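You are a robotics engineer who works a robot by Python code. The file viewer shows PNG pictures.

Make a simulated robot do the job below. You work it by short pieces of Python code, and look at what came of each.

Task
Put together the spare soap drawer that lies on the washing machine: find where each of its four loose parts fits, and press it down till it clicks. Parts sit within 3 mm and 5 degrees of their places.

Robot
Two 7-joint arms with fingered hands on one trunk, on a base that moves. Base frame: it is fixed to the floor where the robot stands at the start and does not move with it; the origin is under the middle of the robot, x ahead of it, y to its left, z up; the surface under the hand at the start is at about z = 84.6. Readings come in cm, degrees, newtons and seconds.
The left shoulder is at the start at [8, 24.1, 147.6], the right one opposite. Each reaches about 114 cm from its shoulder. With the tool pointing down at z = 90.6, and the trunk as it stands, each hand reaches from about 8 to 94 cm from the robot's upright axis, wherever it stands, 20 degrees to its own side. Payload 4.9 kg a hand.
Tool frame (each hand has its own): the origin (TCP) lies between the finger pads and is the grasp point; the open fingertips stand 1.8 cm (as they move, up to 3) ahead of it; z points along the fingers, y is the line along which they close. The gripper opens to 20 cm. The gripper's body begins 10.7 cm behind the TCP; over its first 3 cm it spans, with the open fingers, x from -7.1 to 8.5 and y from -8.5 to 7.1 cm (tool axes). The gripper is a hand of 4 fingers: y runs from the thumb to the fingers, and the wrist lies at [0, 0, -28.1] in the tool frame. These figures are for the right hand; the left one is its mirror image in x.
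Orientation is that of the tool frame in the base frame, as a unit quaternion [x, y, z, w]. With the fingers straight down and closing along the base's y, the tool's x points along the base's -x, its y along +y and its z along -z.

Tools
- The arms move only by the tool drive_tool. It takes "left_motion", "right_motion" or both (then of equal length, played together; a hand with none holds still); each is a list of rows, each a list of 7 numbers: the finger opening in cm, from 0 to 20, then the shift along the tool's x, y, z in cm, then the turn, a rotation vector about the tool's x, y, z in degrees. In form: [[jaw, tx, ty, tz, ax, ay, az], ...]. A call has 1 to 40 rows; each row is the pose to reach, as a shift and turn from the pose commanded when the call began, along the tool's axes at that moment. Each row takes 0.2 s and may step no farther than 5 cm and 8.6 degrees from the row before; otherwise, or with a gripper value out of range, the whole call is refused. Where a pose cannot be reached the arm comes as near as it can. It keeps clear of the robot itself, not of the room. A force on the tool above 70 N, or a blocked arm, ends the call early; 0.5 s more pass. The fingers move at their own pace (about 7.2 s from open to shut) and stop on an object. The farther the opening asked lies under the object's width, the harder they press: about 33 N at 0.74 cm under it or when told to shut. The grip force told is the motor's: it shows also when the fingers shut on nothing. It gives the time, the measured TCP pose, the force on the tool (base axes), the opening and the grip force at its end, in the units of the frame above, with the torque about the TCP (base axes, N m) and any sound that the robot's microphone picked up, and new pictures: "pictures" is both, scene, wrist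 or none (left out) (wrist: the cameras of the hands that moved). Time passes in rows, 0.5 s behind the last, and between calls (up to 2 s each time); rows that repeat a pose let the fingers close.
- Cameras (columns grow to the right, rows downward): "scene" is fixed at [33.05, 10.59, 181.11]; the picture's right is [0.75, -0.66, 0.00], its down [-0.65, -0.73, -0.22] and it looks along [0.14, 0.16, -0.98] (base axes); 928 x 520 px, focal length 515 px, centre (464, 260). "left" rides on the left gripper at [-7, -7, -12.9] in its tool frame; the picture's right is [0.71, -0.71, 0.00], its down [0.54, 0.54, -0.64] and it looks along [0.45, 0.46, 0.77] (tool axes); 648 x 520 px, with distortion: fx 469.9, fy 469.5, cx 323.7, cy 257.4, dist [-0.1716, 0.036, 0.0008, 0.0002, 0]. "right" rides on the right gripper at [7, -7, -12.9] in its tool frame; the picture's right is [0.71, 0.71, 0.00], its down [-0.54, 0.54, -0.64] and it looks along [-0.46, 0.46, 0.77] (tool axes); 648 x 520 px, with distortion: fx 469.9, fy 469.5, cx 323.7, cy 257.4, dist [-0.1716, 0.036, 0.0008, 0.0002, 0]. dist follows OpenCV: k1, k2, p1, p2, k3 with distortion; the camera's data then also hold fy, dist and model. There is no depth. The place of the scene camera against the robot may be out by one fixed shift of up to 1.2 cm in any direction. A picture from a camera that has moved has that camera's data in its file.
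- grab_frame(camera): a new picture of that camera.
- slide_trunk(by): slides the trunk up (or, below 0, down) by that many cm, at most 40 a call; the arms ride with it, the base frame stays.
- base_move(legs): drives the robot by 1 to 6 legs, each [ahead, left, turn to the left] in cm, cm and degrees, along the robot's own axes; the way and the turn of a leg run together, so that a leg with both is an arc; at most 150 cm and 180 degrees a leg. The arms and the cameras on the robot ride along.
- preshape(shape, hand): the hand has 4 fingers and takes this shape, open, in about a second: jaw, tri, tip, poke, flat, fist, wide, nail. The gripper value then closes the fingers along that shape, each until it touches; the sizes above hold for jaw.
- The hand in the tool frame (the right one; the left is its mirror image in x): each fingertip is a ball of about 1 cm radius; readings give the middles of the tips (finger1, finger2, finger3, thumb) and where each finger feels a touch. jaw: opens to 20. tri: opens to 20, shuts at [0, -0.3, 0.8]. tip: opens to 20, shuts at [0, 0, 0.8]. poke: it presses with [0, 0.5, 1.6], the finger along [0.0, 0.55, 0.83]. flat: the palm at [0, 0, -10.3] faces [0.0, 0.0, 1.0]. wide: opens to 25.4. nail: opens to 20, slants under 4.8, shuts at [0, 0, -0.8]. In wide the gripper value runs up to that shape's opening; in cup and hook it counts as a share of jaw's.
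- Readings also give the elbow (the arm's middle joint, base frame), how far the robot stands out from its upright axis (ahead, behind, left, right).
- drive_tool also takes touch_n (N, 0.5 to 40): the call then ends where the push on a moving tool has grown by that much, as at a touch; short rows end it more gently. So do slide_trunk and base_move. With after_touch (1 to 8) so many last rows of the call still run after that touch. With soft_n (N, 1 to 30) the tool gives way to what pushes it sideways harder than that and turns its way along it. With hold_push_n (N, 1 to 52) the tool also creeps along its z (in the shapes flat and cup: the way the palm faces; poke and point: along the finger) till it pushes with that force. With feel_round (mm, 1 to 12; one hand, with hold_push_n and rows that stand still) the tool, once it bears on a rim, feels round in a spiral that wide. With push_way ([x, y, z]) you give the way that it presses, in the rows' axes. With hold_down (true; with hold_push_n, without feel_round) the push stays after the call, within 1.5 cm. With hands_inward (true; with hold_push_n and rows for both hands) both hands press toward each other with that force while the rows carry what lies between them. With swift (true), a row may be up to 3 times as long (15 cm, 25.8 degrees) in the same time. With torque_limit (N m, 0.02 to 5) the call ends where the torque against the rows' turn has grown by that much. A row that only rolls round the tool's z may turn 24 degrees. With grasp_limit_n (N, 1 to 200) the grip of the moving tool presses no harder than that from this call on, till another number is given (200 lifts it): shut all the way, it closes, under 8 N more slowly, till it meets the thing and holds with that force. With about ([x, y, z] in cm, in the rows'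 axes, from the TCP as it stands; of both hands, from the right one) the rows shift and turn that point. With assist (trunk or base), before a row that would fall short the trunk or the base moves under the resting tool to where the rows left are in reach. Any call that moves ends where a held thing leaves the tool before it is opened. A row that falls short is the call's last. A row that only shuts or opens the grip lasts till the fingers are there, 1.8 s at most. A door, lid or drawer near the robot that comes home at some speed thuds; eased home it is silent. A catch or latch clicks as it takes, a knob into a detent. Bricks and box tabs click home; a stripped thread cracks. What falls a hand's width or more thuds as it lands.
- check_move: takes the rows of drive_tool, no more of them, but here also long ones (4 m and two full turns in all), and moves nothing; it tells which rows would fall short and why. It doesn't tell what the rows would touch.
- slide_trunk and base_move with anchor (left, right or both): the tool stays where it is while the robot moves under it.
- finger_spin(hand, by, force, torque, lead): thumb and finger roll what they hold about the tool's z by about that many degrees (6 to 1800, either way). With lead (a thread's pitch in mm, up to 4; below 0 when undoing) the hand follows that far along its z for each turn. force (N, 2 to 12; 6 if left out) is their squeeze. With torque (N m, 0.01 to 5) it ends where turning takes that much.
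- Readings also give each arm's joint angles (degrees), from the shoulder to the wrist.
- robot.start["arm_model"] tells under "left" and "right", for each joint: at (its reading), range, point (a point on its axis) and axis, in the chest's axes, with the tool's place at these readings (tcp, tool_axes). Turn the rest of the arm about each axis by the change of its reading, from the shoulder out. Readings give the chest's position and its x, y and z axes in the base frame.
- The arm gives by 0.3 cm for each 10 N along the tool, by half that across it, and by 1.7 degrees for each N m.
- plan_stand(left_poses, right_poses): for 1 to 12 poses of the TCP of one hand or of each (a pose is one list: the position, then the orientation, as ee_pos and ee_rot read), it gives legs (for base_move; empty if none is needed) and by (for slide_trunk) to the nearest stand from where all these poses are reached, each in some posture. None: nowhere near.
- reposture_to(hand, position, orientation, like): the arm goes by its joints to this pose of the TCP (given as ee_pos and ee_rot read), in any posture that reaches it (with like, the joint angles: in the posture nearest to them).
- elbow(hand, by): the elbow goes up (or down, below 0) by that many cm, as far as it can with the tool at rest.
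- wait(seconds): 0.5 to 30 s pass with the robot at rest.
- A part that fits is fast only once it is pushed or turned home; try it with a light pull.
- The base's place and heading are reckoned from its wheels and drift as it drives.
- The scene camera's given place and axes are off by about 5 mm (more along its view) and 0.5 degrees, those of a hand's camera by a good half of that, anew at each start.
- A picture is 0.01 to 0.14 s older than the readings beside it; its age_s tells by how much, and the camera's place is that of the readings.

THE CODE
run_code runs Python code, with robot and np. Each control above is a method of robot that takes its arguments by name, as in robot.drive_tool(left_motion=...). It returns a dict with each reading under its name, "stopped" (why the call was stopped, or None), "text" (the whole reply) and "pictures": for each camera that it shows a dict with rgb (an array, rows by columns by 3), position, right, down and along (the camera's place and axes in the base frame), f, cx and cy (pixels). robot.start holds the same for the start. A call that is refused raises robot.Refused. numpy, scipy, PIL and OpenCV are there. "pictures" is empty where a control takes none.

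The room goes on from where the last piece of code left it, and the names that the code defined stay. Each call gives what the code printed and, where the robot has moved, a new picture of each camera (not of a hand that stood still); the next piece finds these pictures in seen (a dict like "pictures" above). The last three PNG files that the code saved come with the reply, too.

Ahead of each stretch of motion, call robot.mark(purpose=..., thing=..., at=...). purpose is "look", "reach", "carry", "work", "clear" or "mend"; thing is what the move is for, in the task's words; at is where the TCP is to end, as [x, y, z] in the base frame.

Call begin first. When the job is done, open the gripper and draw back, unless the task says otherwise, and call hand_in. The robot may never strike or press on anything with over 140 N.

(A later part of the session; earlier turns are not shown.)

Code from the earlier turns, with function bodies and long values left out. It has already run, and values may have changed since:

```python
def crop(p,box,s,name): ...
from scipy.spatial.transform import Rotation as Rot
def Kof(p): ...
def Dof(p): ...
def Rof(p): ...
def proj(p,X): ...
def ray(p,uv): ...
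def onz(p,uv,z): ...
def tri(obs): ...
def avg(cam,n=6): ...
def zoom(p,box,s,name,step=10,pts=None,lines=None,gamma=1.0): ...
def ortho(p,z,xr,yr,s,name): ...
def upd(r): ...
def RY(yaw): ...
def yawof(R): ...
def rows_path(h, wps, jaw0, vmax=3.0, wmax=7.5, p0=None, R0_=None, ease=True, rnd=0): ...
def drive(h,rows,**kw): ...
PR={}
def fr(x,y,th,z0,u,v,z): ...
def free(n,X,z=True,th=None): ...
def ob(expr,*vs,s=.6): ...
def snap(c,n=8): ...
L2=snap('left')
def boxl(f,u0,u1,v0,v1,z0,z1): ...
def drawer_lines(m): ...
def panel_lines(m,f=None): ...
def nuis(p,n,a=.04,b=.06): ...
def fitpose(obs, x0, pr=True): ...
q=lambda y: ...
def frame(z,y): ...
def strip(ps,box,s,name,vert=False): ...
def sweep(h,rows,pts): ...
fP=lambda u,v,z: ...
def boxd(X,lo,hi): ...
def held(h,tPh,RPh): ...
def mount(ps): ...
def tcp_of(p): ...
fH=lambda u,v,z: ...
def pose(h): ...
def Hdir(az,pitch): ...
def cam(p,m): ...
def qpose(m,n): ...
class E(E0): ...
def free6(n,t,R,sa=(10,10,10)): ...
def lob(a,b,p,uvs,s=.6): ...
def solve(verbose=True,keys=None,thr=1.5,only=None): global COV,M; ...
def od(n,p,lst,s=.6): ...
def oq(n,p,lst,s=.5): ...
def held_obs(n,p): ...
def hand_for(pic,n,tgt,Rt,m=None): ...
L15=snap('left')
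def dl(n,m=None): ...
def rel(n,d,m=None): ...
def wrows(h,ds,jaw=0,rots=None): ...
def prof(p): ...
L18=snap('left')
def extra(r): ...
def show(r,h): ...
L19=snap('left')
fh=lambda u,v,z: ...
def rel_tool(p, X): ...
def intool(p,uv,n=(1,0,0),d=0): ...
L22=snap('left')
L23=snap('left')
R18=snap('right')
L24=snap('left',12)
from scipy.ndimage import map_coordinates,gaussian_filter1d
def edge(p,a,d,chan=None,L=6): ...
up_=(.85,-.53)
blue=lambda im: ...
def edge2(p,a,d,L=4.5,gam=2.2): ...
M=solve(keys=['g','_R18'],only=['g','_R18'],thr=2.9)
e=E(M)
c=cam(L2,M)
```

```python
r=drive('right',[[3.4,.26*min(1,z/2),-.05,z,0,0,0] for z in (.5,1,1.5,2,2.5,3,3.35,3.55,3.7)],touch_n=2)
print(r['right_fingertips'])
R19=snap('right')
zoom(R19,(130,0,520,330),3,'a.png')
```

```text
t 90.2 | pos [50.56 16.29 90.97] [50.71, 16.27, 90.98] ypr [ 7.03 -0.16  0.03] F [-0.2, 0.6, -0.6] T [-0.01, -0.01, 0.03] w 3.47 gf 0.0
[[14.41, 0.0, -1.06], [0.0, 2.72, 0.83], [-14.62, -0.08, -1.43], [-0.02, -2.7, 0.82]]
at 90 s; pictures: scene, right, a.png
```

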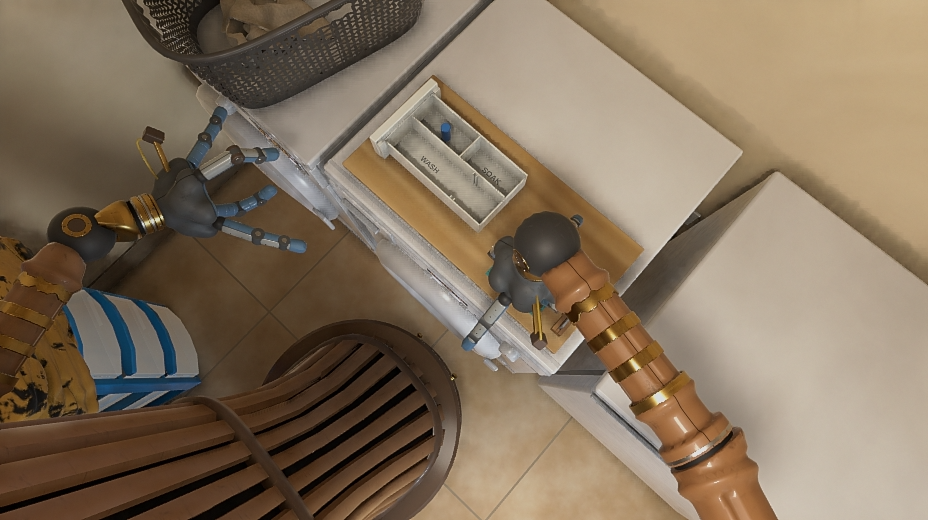

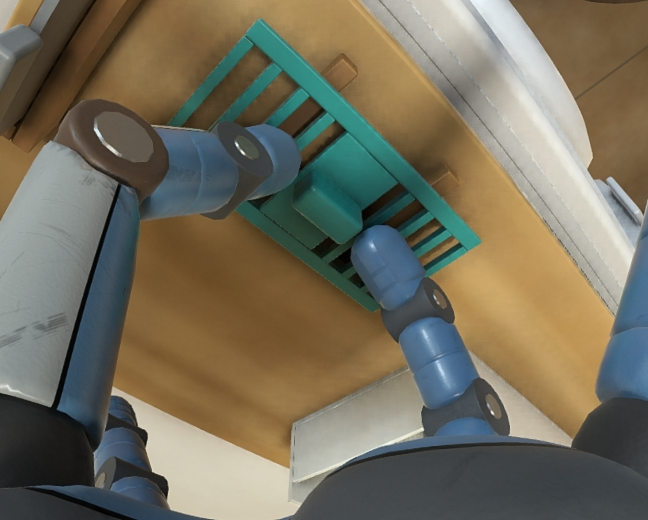

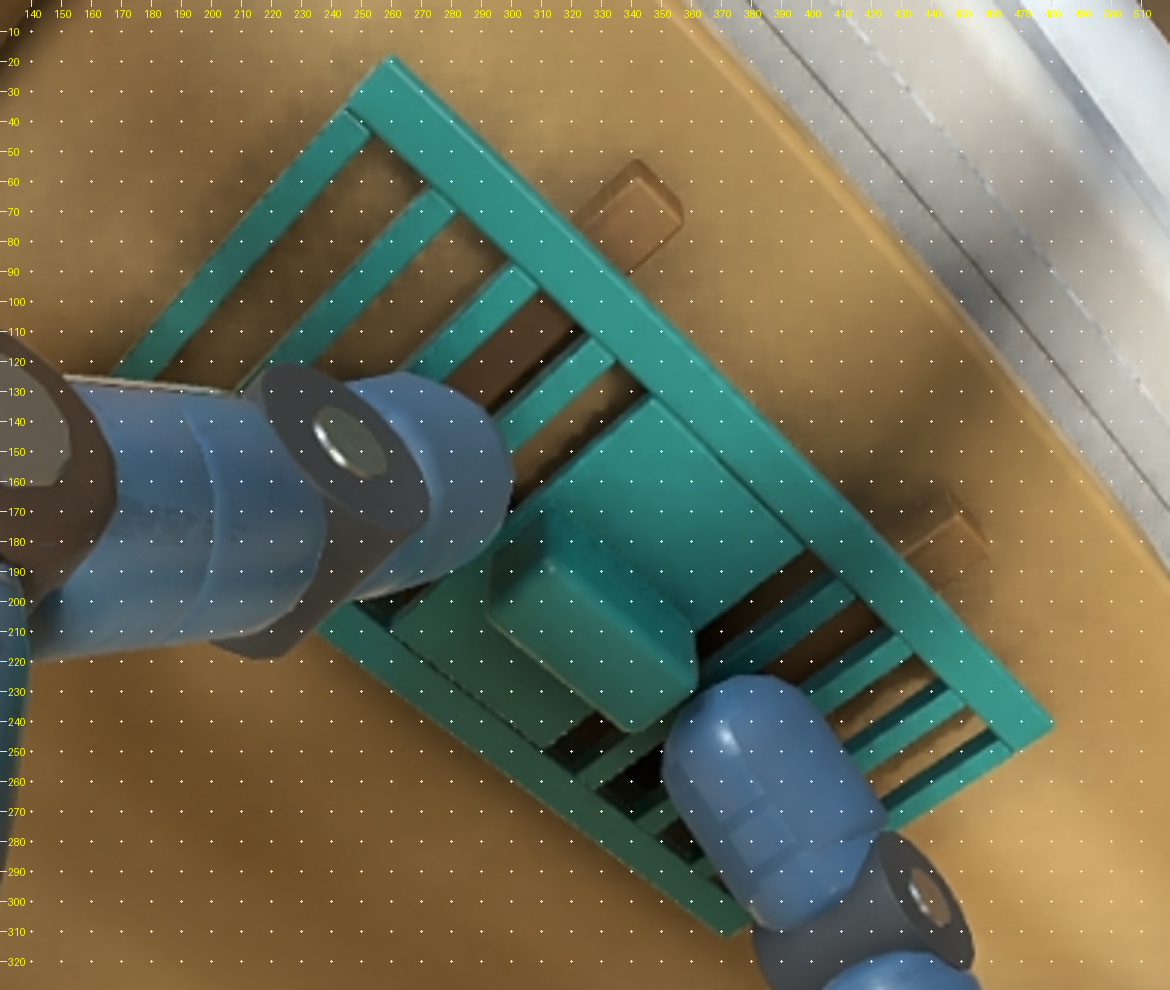

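```python
r=drive('right',[[3.0,.04,.04,z,0,0,0] for z in (.1,.18,.26,.34)],touch_n=1.5)
r=drive('right',[[0,0,0,0,0,0,0]]*2,grasp_limit_n=12)
print(r['right_fingertips'])
R20=snap('right')
zoom(R20,(130,0,520,330),3,'a.png')
```

```text
t 91.6 | pos [50.48 16.39 90.66] [50.46, 16.24, 90.68] ypr [ 6.98 -0.12  0.08] F [-0.6, -0.7, 1.0] T [-0.03, -0.01, -0.04] w 3.14 gf 11.1
   > right_touch: [-, [0.01, 1.21, 0.54], -, [-0.02, -1.45, 0.61]]
   > stopped in row 4 (right hand): the force on the tool changed by as much as was asked; the commanded pose now lies on the row's line, as far along as the tool got
t 92.1 | pos [50.48 16.39 90.68] [50.46, 16.23, 90.7] ypr [ 6.98 -0.13  0.07] F [0.0, -0.9, 1.2] T [-0.04, 0.03, -0.03] w 3.01 gf 11.9
   > right_mean force: [-0.26, -0.04, 1.02]
   > right_touch: [-, [-0.05, 1.24, 0.41], -, [0.0, -1.28, 0.66]]
[[11.69, 0.02, 0.64], [0.02, 2.04, 0.48], [-11.55, -0.04, 0.62], [0.05, -2.04, 0.61]]
at 92 s; pictures: scene, right, a.png
```

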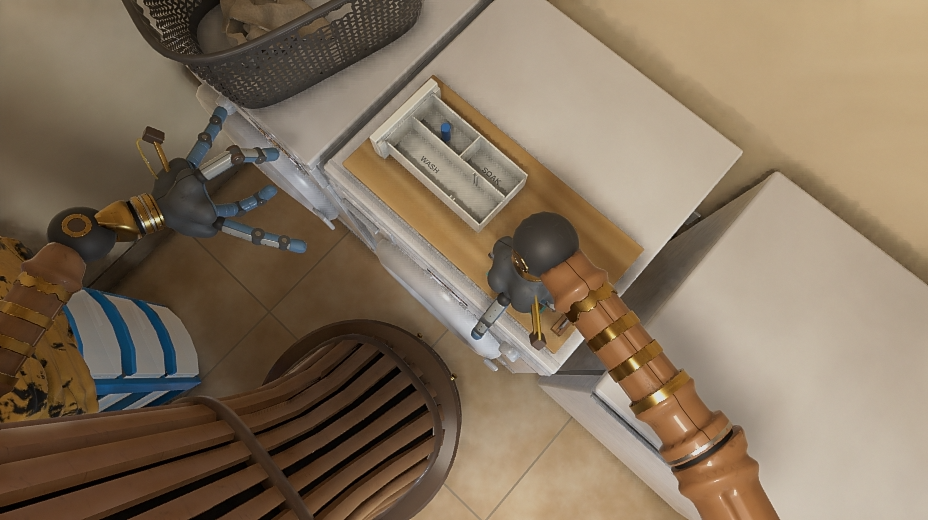

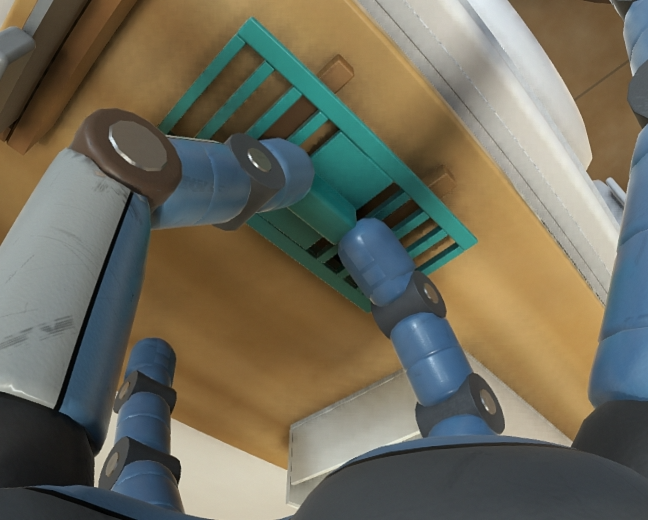

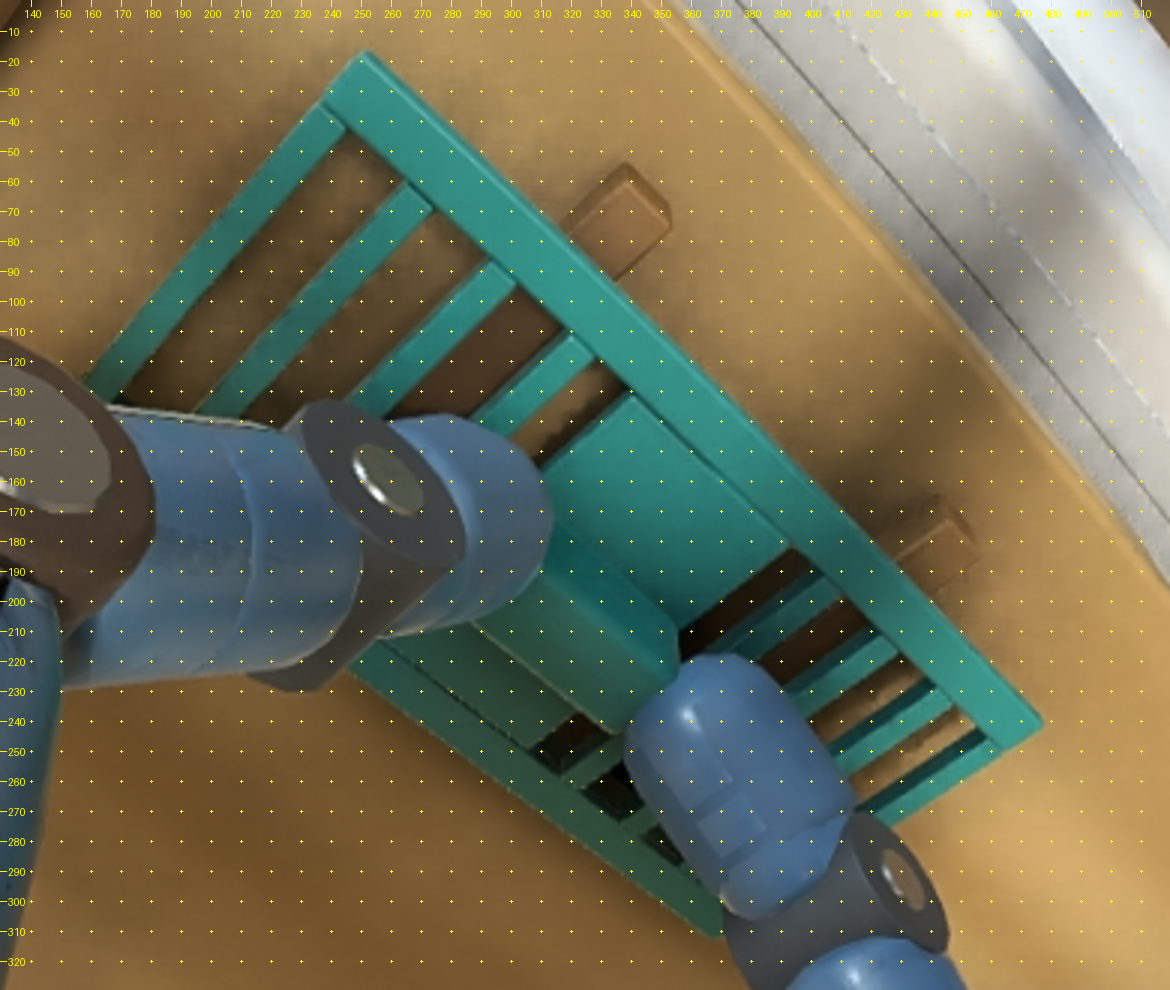

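```python
e=E(M);gc=e['O']('d3',(M['hw']+M['um'])/2,M['vc']/2+.1,0);print(gc)
robot.mark(purpose="carry",thing="green grid",at=[round(float(gc[0]),1),round(float(gc[1]),1),94.7])
r=drive('right',wrows('right',[[0,0,.3],[0,0,.9],[.1,.1,1.6],[.2,.3,2.2],[.3,.5,2.6]]))
print(r['right_fingertips'])
R21=snap('right')
zoom(R21,(130,0,520,330),3,'a.png')
```

```text
[59.49 47.33 87.2 ]
t 93.4 | pos [50.81 16.81 93.44] [50.83, 16.81, 93.33] ypr [ 6.95 -0.15  0.05] F [-0.3, 0.7, -0.2] T [-0.01, -0.02, -0.02] w 3.01 gf 11.9
   > right_touch: [-, [-0.03, 1.22, 0.54], -, [0.04, -1.38, 0.62]]
[[11.58, -0.01, 0.64], [0.02, 2.04, 0.48], [-11.4, 0.02, 0.58], [0.05, -2.04, 0.61]]
at 93 s; pictures: scene, right, a.png
```

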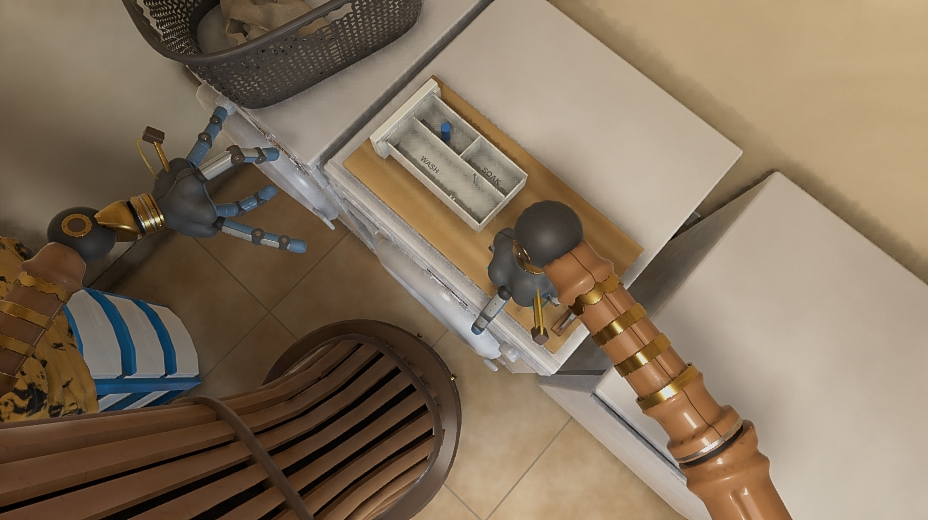

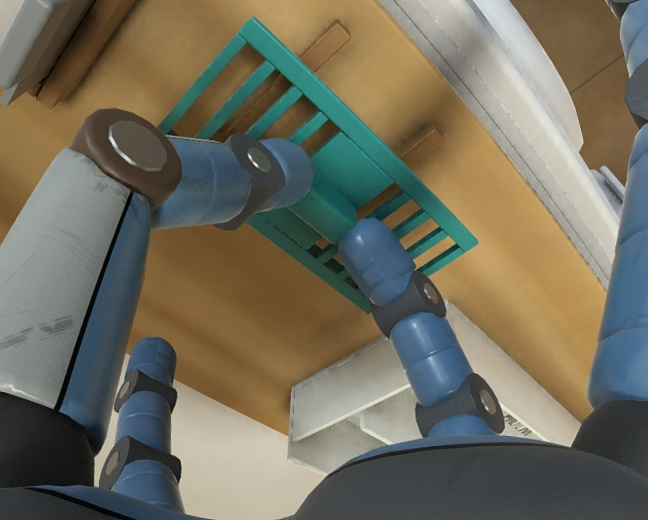

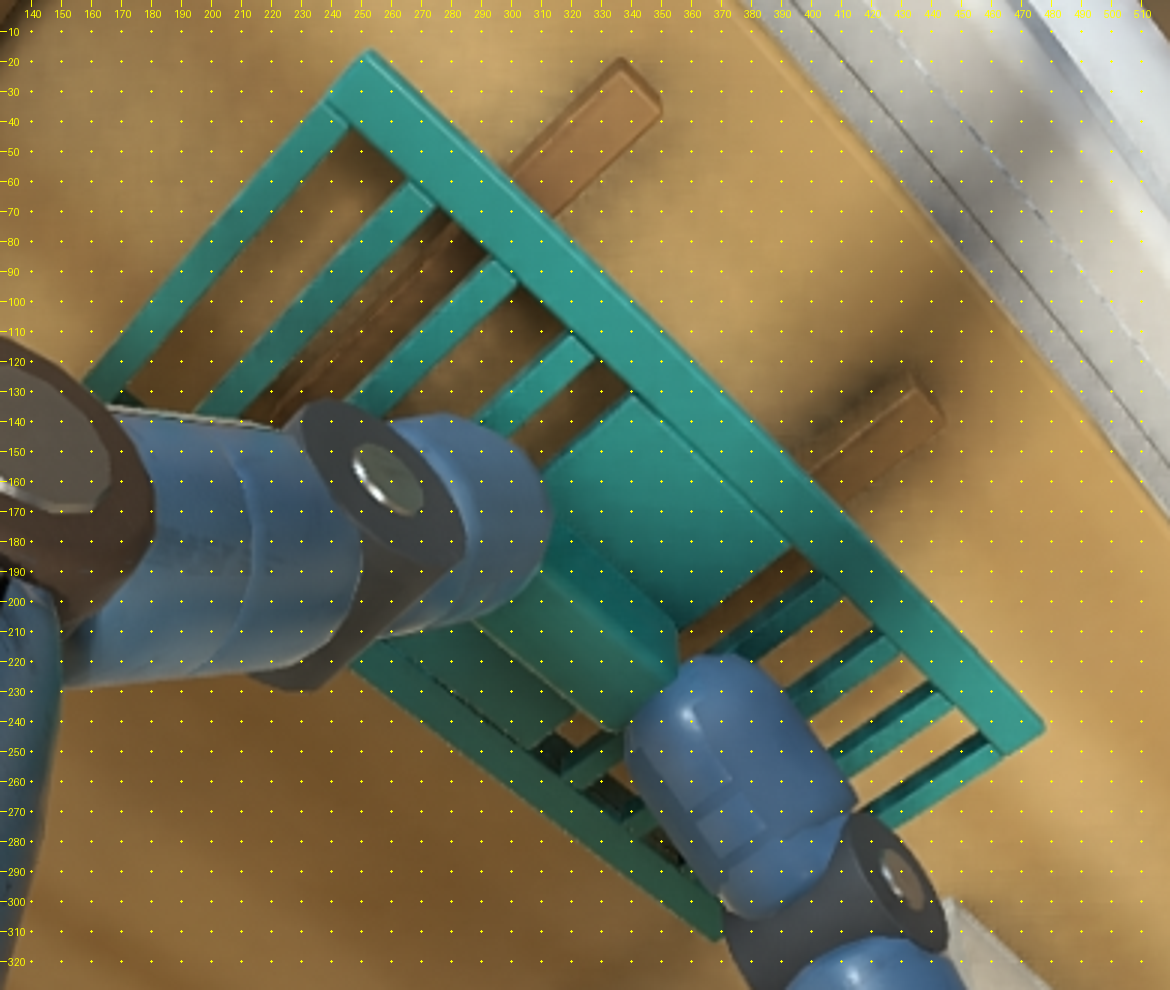

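```python
t,R=pose('right')
rows=rows_path('right',[(t+[.8,2.5,4],R,0),((59.3,45.5,97.3),RY(6.3),0),((59.45,47.1,95.9),RY(6.3),0)],0,vmax=2.3,rnd=.6)
r=drive('right',rows)
R22=snap('right');L25=snap('left')
zoom(R22,(130,0,400,180),4.5,'a.png')
zoom(R22,(300,150,648,400),3.5,'b.png')
zoom(L25,(400,0,600,120),5,'c.png')
```

```text
t 97.3 | pos [59.56 47.25 95.8 ] [59.56, 47.28, 95.78] ypr [ 6.14  0.08 -0.07] F [0.3, 0.1, -0.7] T [0.03, 0.0, 0.0] w 3.02 gf 11.7
   > right_touch: [-, [-0.06, 1.29, 0.52], -, [0.06, -1.28, 0.64]]
at 97 s; pictures: scene, right, a.png, b.png, c.png
```

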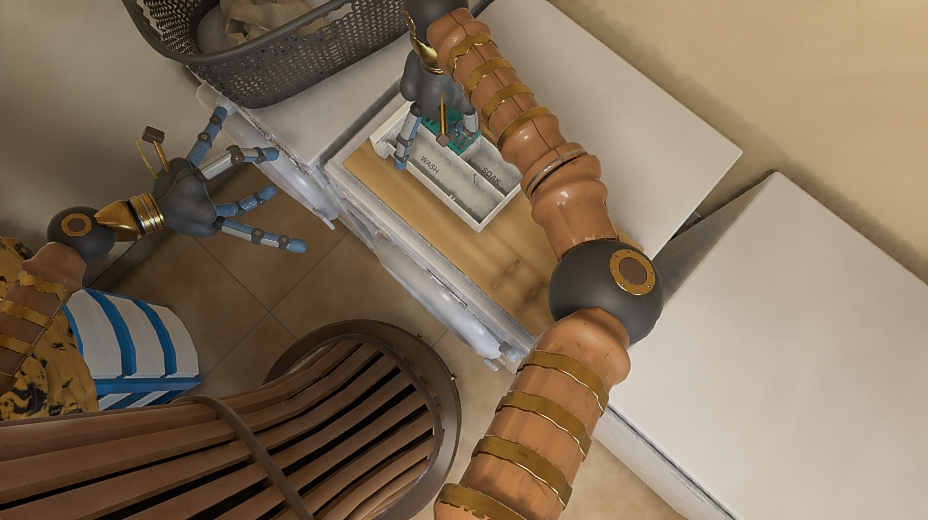

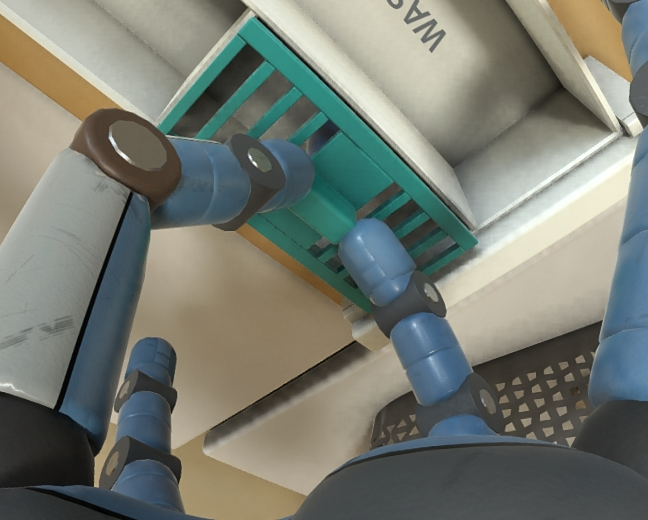

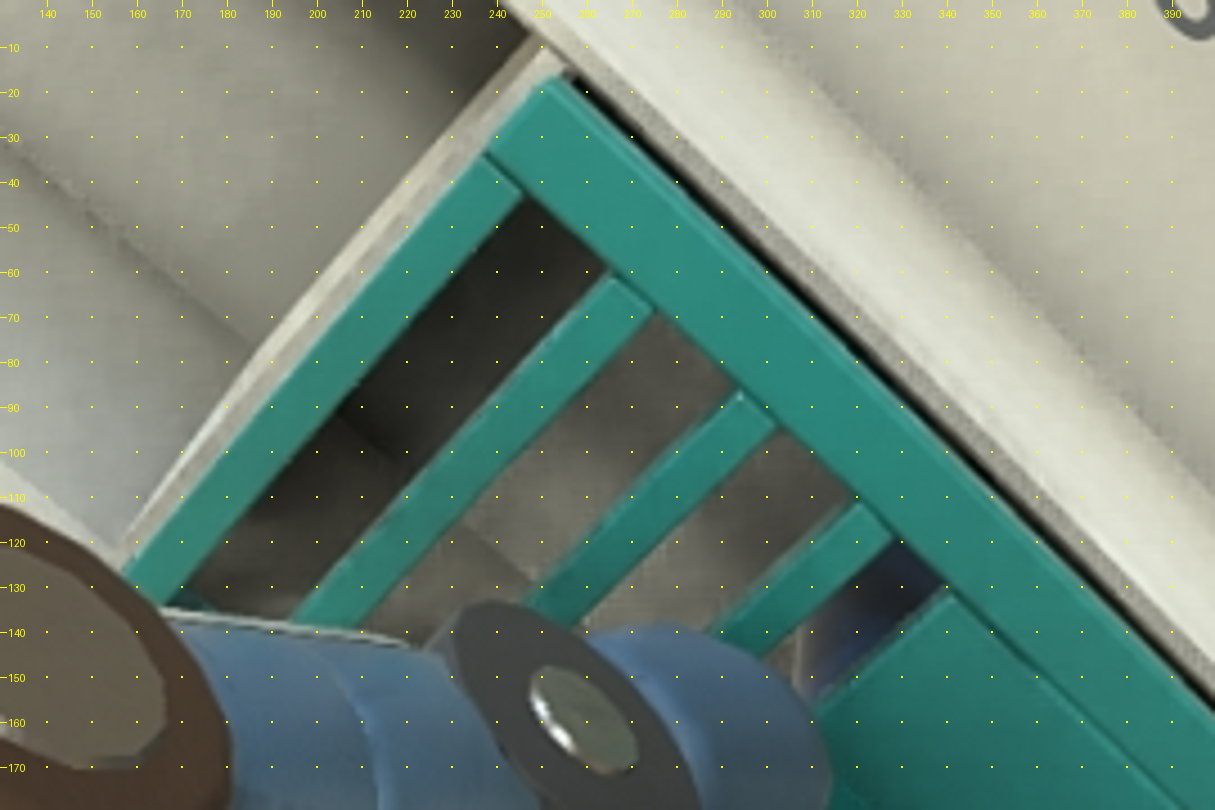

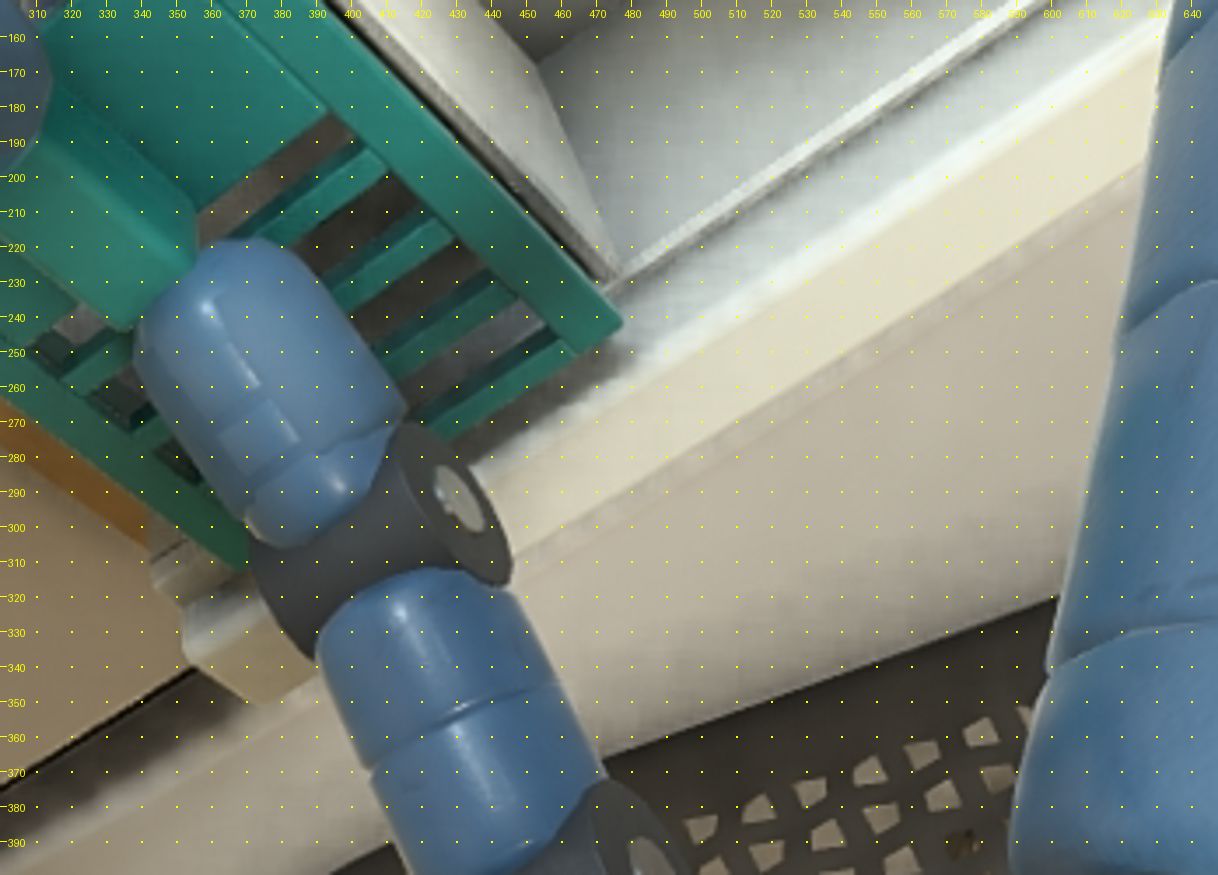

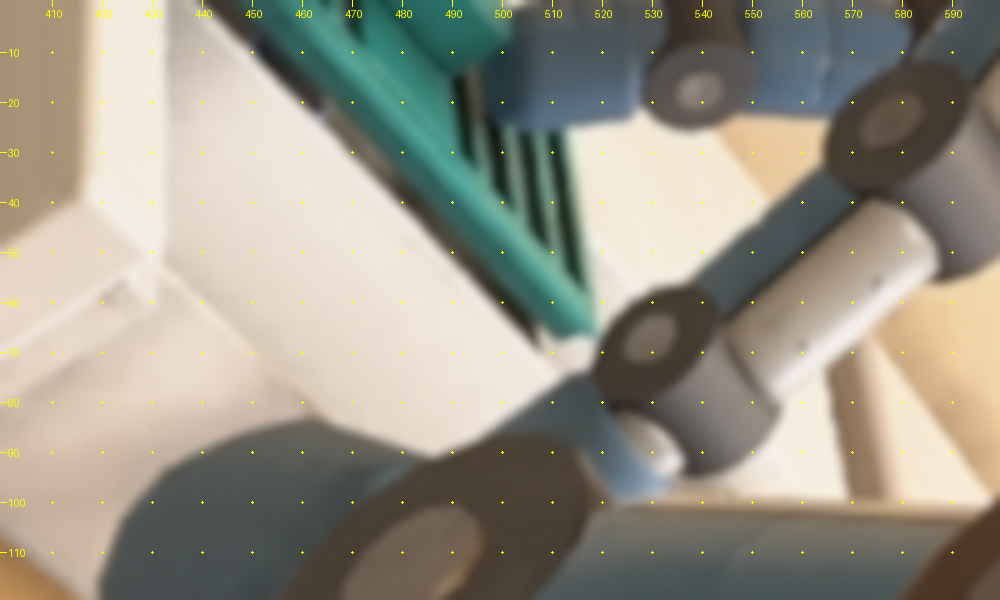

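```python
nuis(R22,'R22',.12,.1);nuis(L25,'L25',.1,.1);free('d4',(55.43,53.1),0,6)
t,R=R22['tcp'];free6('k1',t+R.apply([0,-.1,1.85]),Rot.from_euler('z',6,degrees=True),sa=(10,1,1))
GP=[('-gw,-gl,0',(252,17.5)),('-gr,-gl,0',(236.3,33.5)),('-gw,gl,0',(477.7,242.8)),('-gr,gl,0',(464.2,251.2)),('-gr,-gpl,0',(340.5,130.3)),('-gr,gpl,0',(394,182))]
def grid_obs(n,p):
    oq(n,p,GP)
    lob(f"Q('{n}',-gw,-gl,0)",f"Q('{n}',gw,-gl,0)",p,[(158,125.5),(200,74.7)])
    lob(f"Q('{n}',gw,-gl,0)",f"Q('{n}',gw,gl,0)",p,[(300,263),(364,311),(246.5,221.3)])
grid_obs('k1',R22)
od('d4',R22,[('um,vc,H',(253.3,10.3)),('um,0,H',(476,231.3)),('hw,vc,H',(155.5,126))],s=1)
lob("O('d4',um+wt,0,H-.05)","O('d4',um+wt,-Ld,H-.05)",R22,[(241,0),(300,55.2),(350,104.3),(398,152.8),(450,209.3)],s=.5)
lob("O('d4',-hw,wt,H-.05)","O('d4',hw,wt,H-.05)",R22,[(500,216),(560,176.5),(598,151)],s=.8)
od('d4',L25,[('um,vc,H',(508.5,72))],s=1);oq('k1',L25,[('-gw,-gl,0',(518,67))],s=1)
lob("O('d4',um+wt,0,H)","O('d4',um+wt,-Ld,H)",L25,[(439,0),(471,30.6),(500,61.5)])
M=solve(keys=['d4','k1'],only=['d4','k1','_R22','_L25'],thr=2.2)
print(rel('k1','d4'),'want',(M['hw']+M['um'])/2,M['vc']/2,M['H']+.25)
e=E(M);fk=lambda u,v,z:e['Q']('k1',u,v,z)
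def wall_lines(n):
    f=lambda u,v,z:e['O'](n,u,v,z);hw,um,vc,wt,H,Ld=[M[k] for k in'hw um vc wt H Ld'.split()];L=[]
    for s in(-wt,wt):
        L+=[(f(u+s,0,H-.04),f(u+s,-Ld,H-.04)) for u in(-hw,um,hw)]+[(f(-hw,s,H-.04),f(hw,s,H-.04)),(f(um,vc+s,H-.04),f(hw,vc+s,H-.04))]
    return L
zoom(cam(R22,M),(0,0,648,340),2,'a.png',step=20,lines=wall_lines('d4')+boxl(fk,-M['gw'],M['gw'],-M['gl'],M['gl'],0,0))
zoom(cam(R22,M),(130,0,300,140),7,'b.png',lines=wall_lines('d4')+boxl(fk,-M['gw'],M['gw'],-M['gl'],M['gl'],0,0))
```

```text
res O('d2',um,vc,H) L5 [93. 84.] [ 1.77 -2.8 ]
  res O('d2',-wing,0,0) L14 [369.5  89.5] [-2.36  1.46]
  res Q('h6',ht,hl,0) L15 [414.5  45.5] [-0.3  -2.62]
  res O('d4',um,vc,H) R22 [253.3  10.3] [ 2.63 -1.24]
  lres O('d3',um,0,H)-O('d3',um,-Ld,H) R14 [-1.23 -3.41]
cost 232.0 615
d4_x=55.51±0.11; d4_y=53.09±0.11; d4_th=5.62±0.16; k1_x=59.61±0.11; k1_y=47.07±0.11; k1_z=93.70±0.05; k1_a=5.84±0.16; k1_b=0.30±0.36; k1_c=0.43±0.32
(array([ 3.49, -6.38,  6.5 ]), array([0.22, 0.3 , 0.43])) want 3.4424123551893566 -6.193127540058015 5.600044841351611
at 97 s; pictures: a.png, b.png
```

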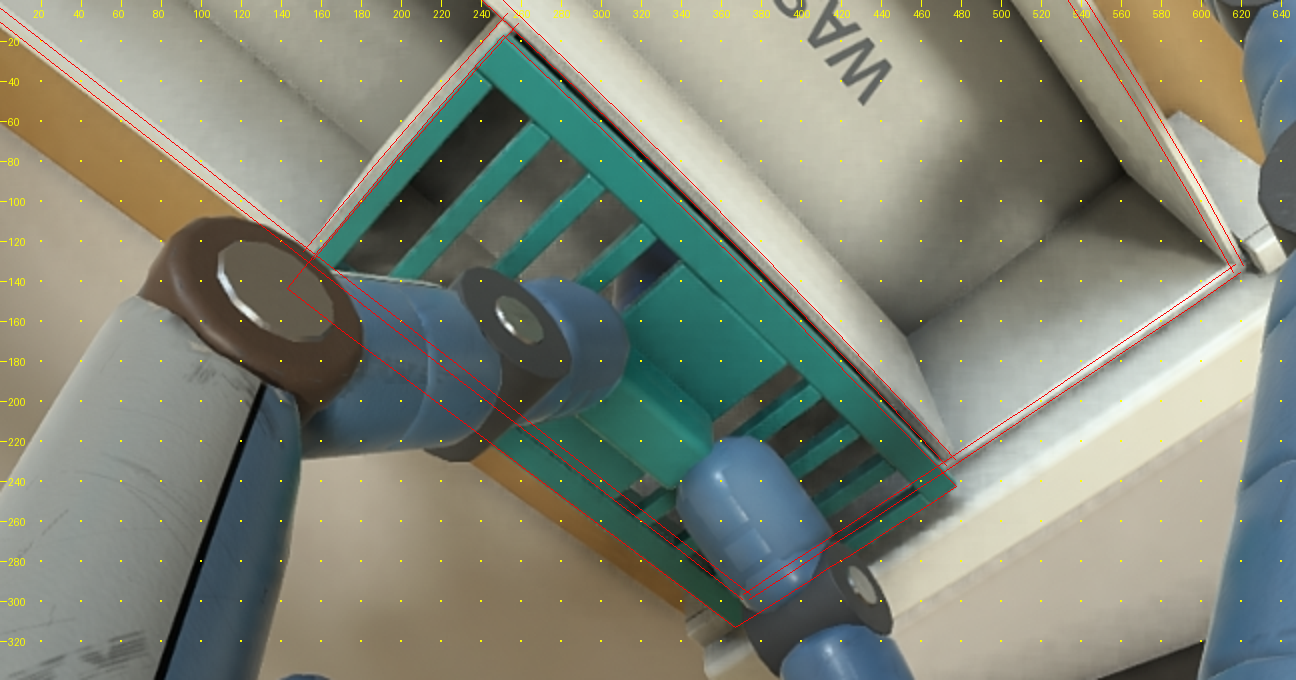

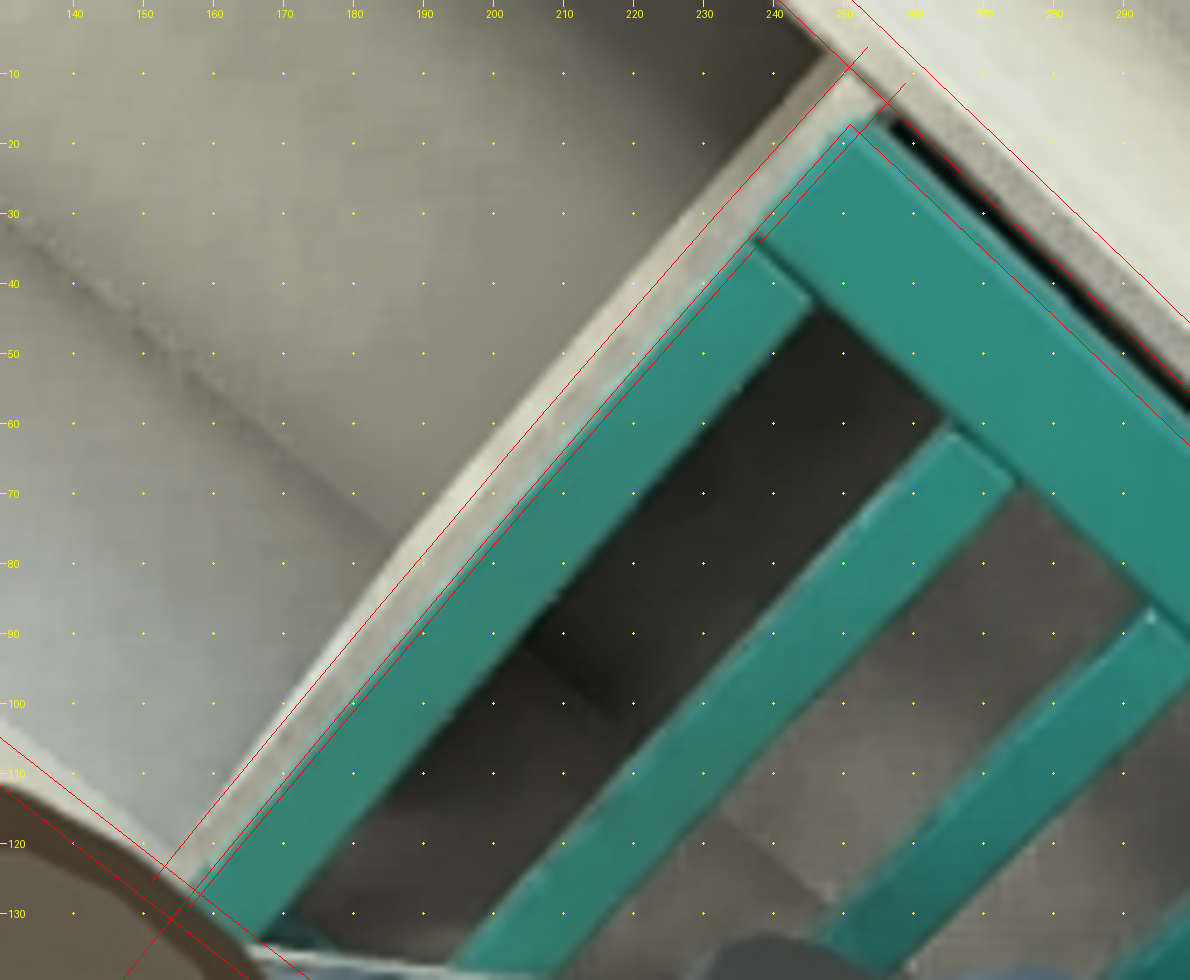

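```python
robot.mark(purpose="work",thing="green grid onto the cap's chamber",at=[59.5,47.4,94.7])
Rd=Rot.from_euler('z',M['d4_th'],degrees=True)
ds=[[-.04,.14,-.08],[-.05,.19,-.18]]+[[-.05,.19,-z] for z in(.3,.42,.55,.68,.8,.92,1.04)]
r=drive('right',wrows('right',Rd.apply(ds),0,[[0,0,-.15]]*len(ds)),touch_n=3)
R23=snap('right');L26=snap('left')
zoom(R23,(130,0,520,330),3,'a.png')
zoom(L26,(400,0,600,120),5,'c.png')
```

```text
t 99.7 | pos [59.42 47.42 94.97] [59.45, 47.48, 94.96] ypr [ 6.08  0.1  -0.01] F [-1.1, -0.1, -0.4] T [0.03, 0.03, 0.01] w 3.03 gf 12.2
   > right_touch: [-, [-0.03, 1.23, 0.49], -, [-0.01, -1.4, 0.62]]
   > heard: snap
   > stopped in row 9 (right hand): the force on the tool changed by as much as was asked; the commanded pose now lies on the row's line, as far along as the tool got
at 100 s; pictures: scene, right, a.png, c.png
```

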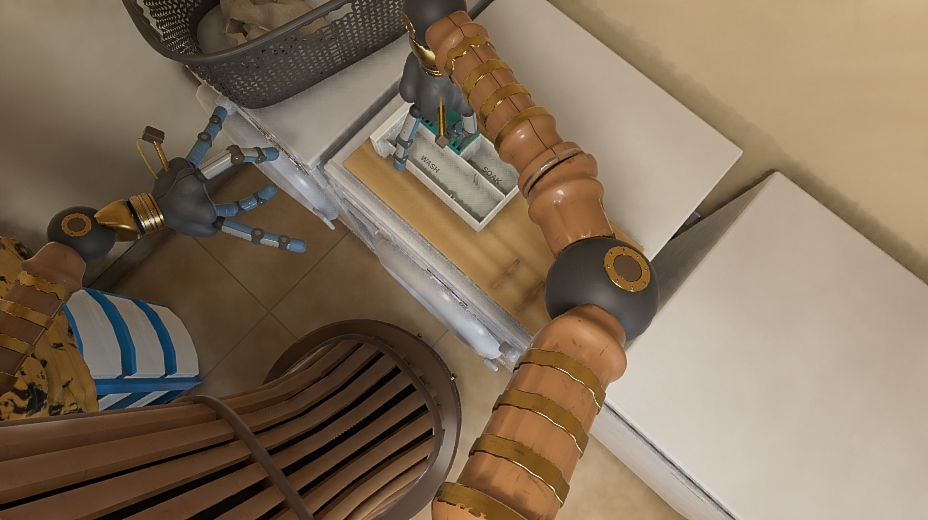

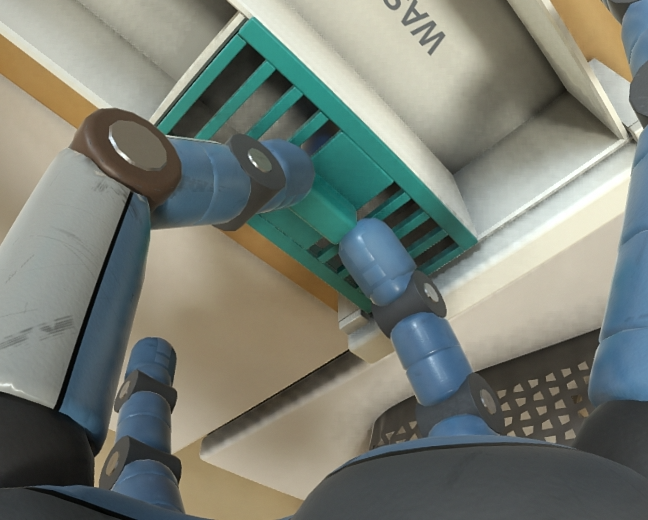

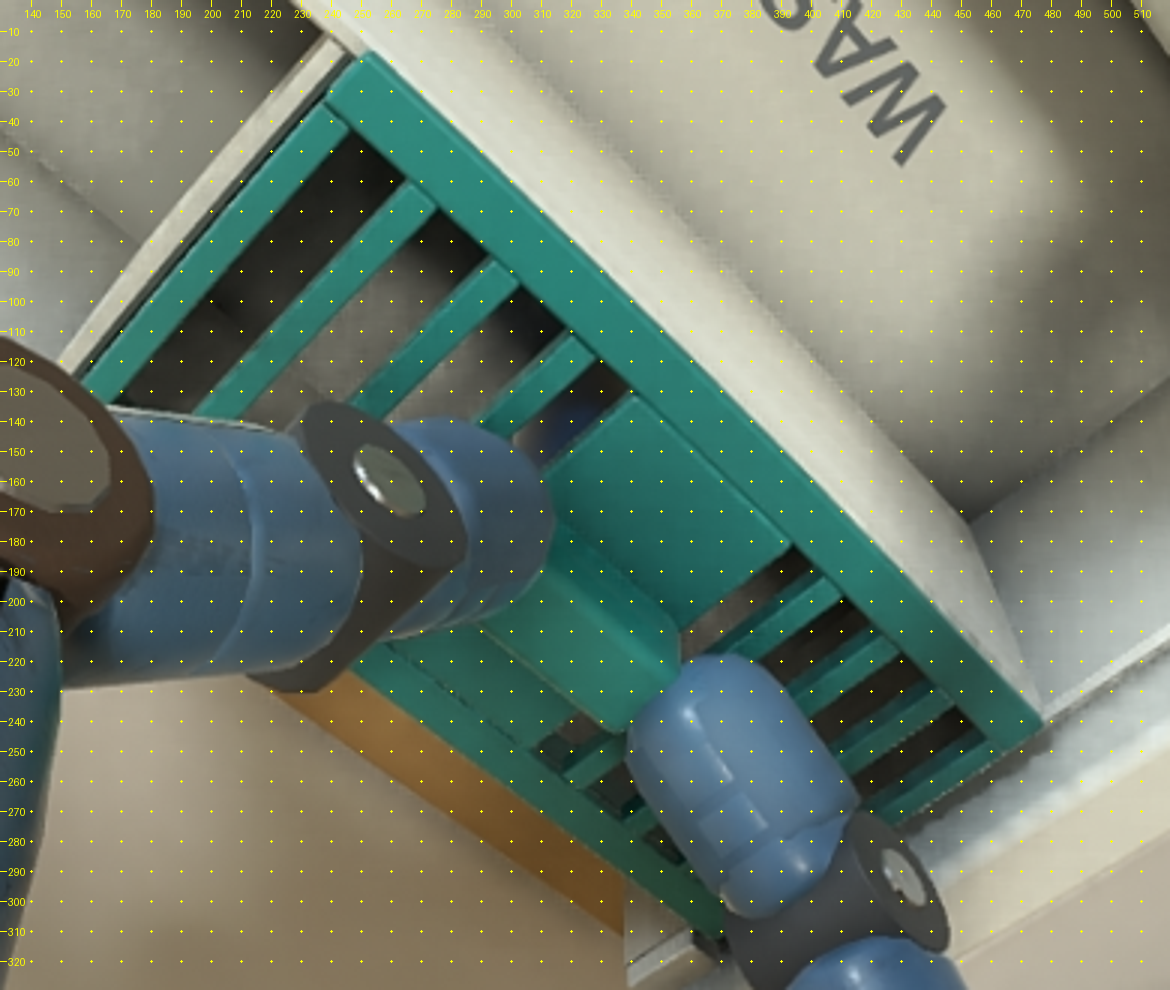

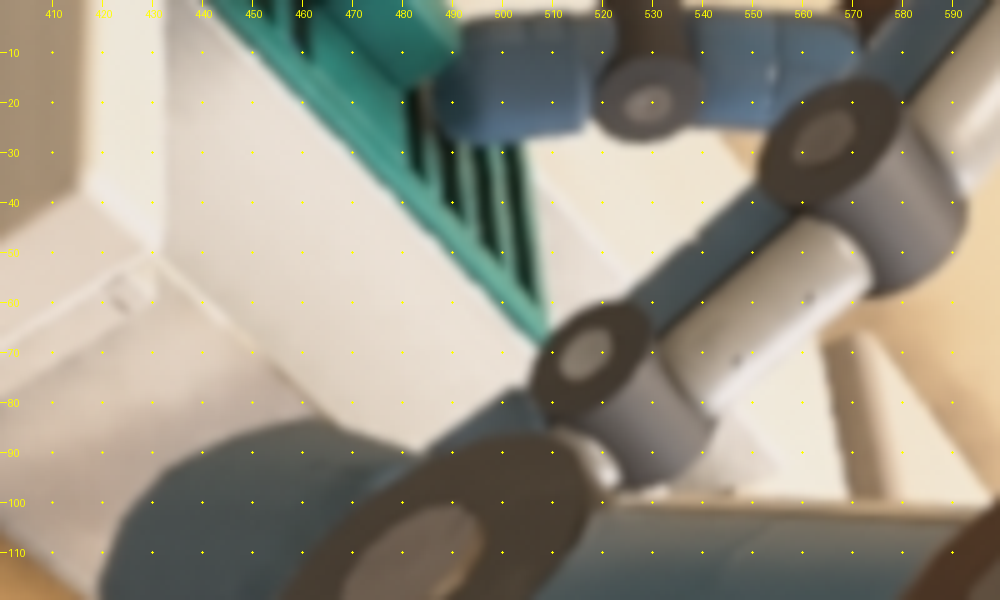

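```python
r=drive('right',[[0,0,0,-z,0,0,0] for z in (.12,.25,.25,.25,.25)])
R24=snap('right');L27=snap('left')
strip([L26,L27],(400,0,560,100),5,'b.png',vert=True)
```

```text
t 100.7 | pos [59.5  47.36 95.22] [59.57, 47.41, 95.14] ypr [ 6.07  0.02 -0.06] F [-0.9, 0.2, -3.5] T [0.01, 0.01, 0.01] w 3.02 gf 12.0
   > right_mean force: [0.11, -0.45, -2.37]
   > right_touch: [-, [0.05, 1.37, 0.62], -, [-0.02, -1.29, 0.6]]
at 101 s; pictures: scene, b.png
```

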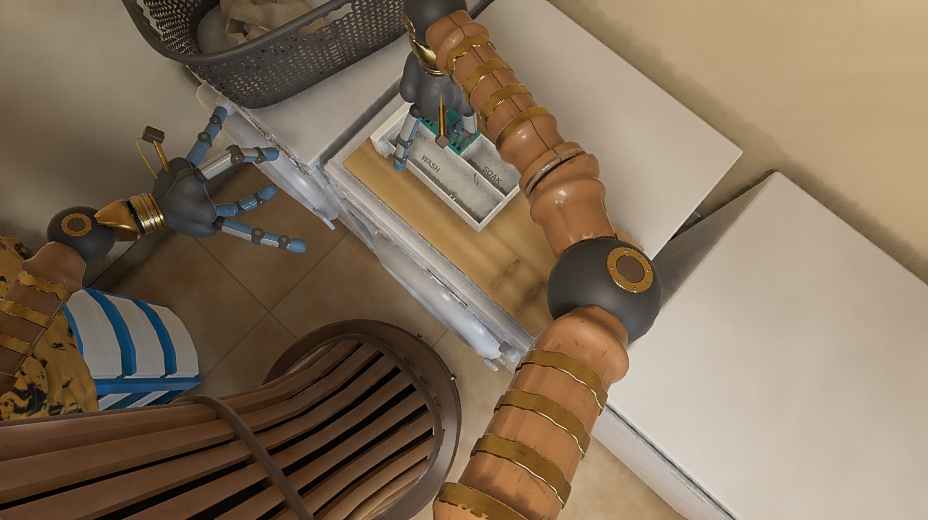

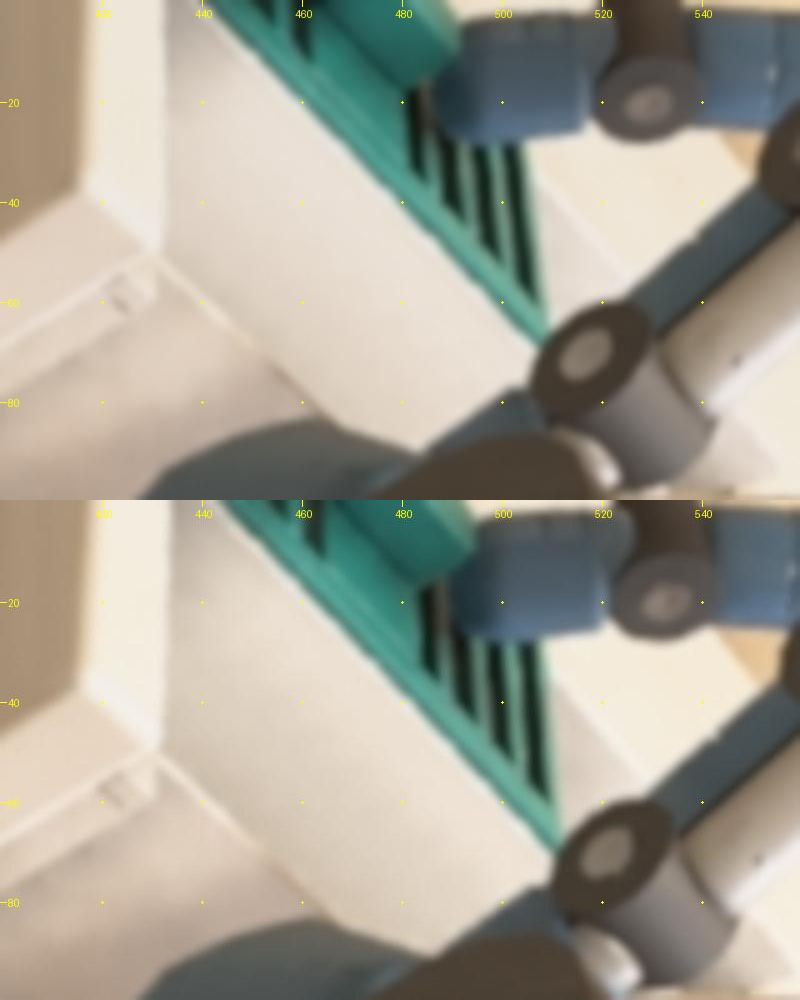

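```python
robot.mark(purpose="clear",thing="green grid",at=[59.5,47.4,97.5])
r=drive('right',[[0,0,0,.2,0,0,0],[4,0,0,.2,0,0,0]])
e=E(M);pq=e['O']('d4',-1.6,1.04,0)[:2]
robot.mark(purpose="reach",thing="white front panel of the soap drawer",at=[round(float(pq[0]),1),round(float(pq[1]),1),94.4])
t,R=pose('right')
r=drive('right',rows_path('right',[(t+[0,0,2.5],R,4),((*pq,97.3),RY(5.3),3.4),((*pq,95.6),RY(5.3),3.4)],4,vmax=1.8,rnd=.5))
R25=snap('right')
fh=lambda u,v,z:e['O']('d4',-v,M['ht']+.175+u,z)
zoom(cam(R25,M),(60,0,560,360),2.3,'a.png',step=20,lines=panel_lines(M,fh))
```

```text
t 102.8 | pos [59.46 47.34 95.13] [59.45, 47.15, 94.98] ypr [6.05 0.01 0.07] F [-0.3, -0.3, -0.4] T [-0.04, 0.0, -0.01] w 4.0 gf 0.1
t 105.1 | pos [53.98 53.91 95.54] [53.93, 54.01, 95.39] ypr [ 5.13  0.11 -0.24] F [-0.4, 0.7, 0.1] T [0.02, -0.01, -0.01] w 3.3 gf 0.1
at 105 s; pictures: scene, right, a.png
```

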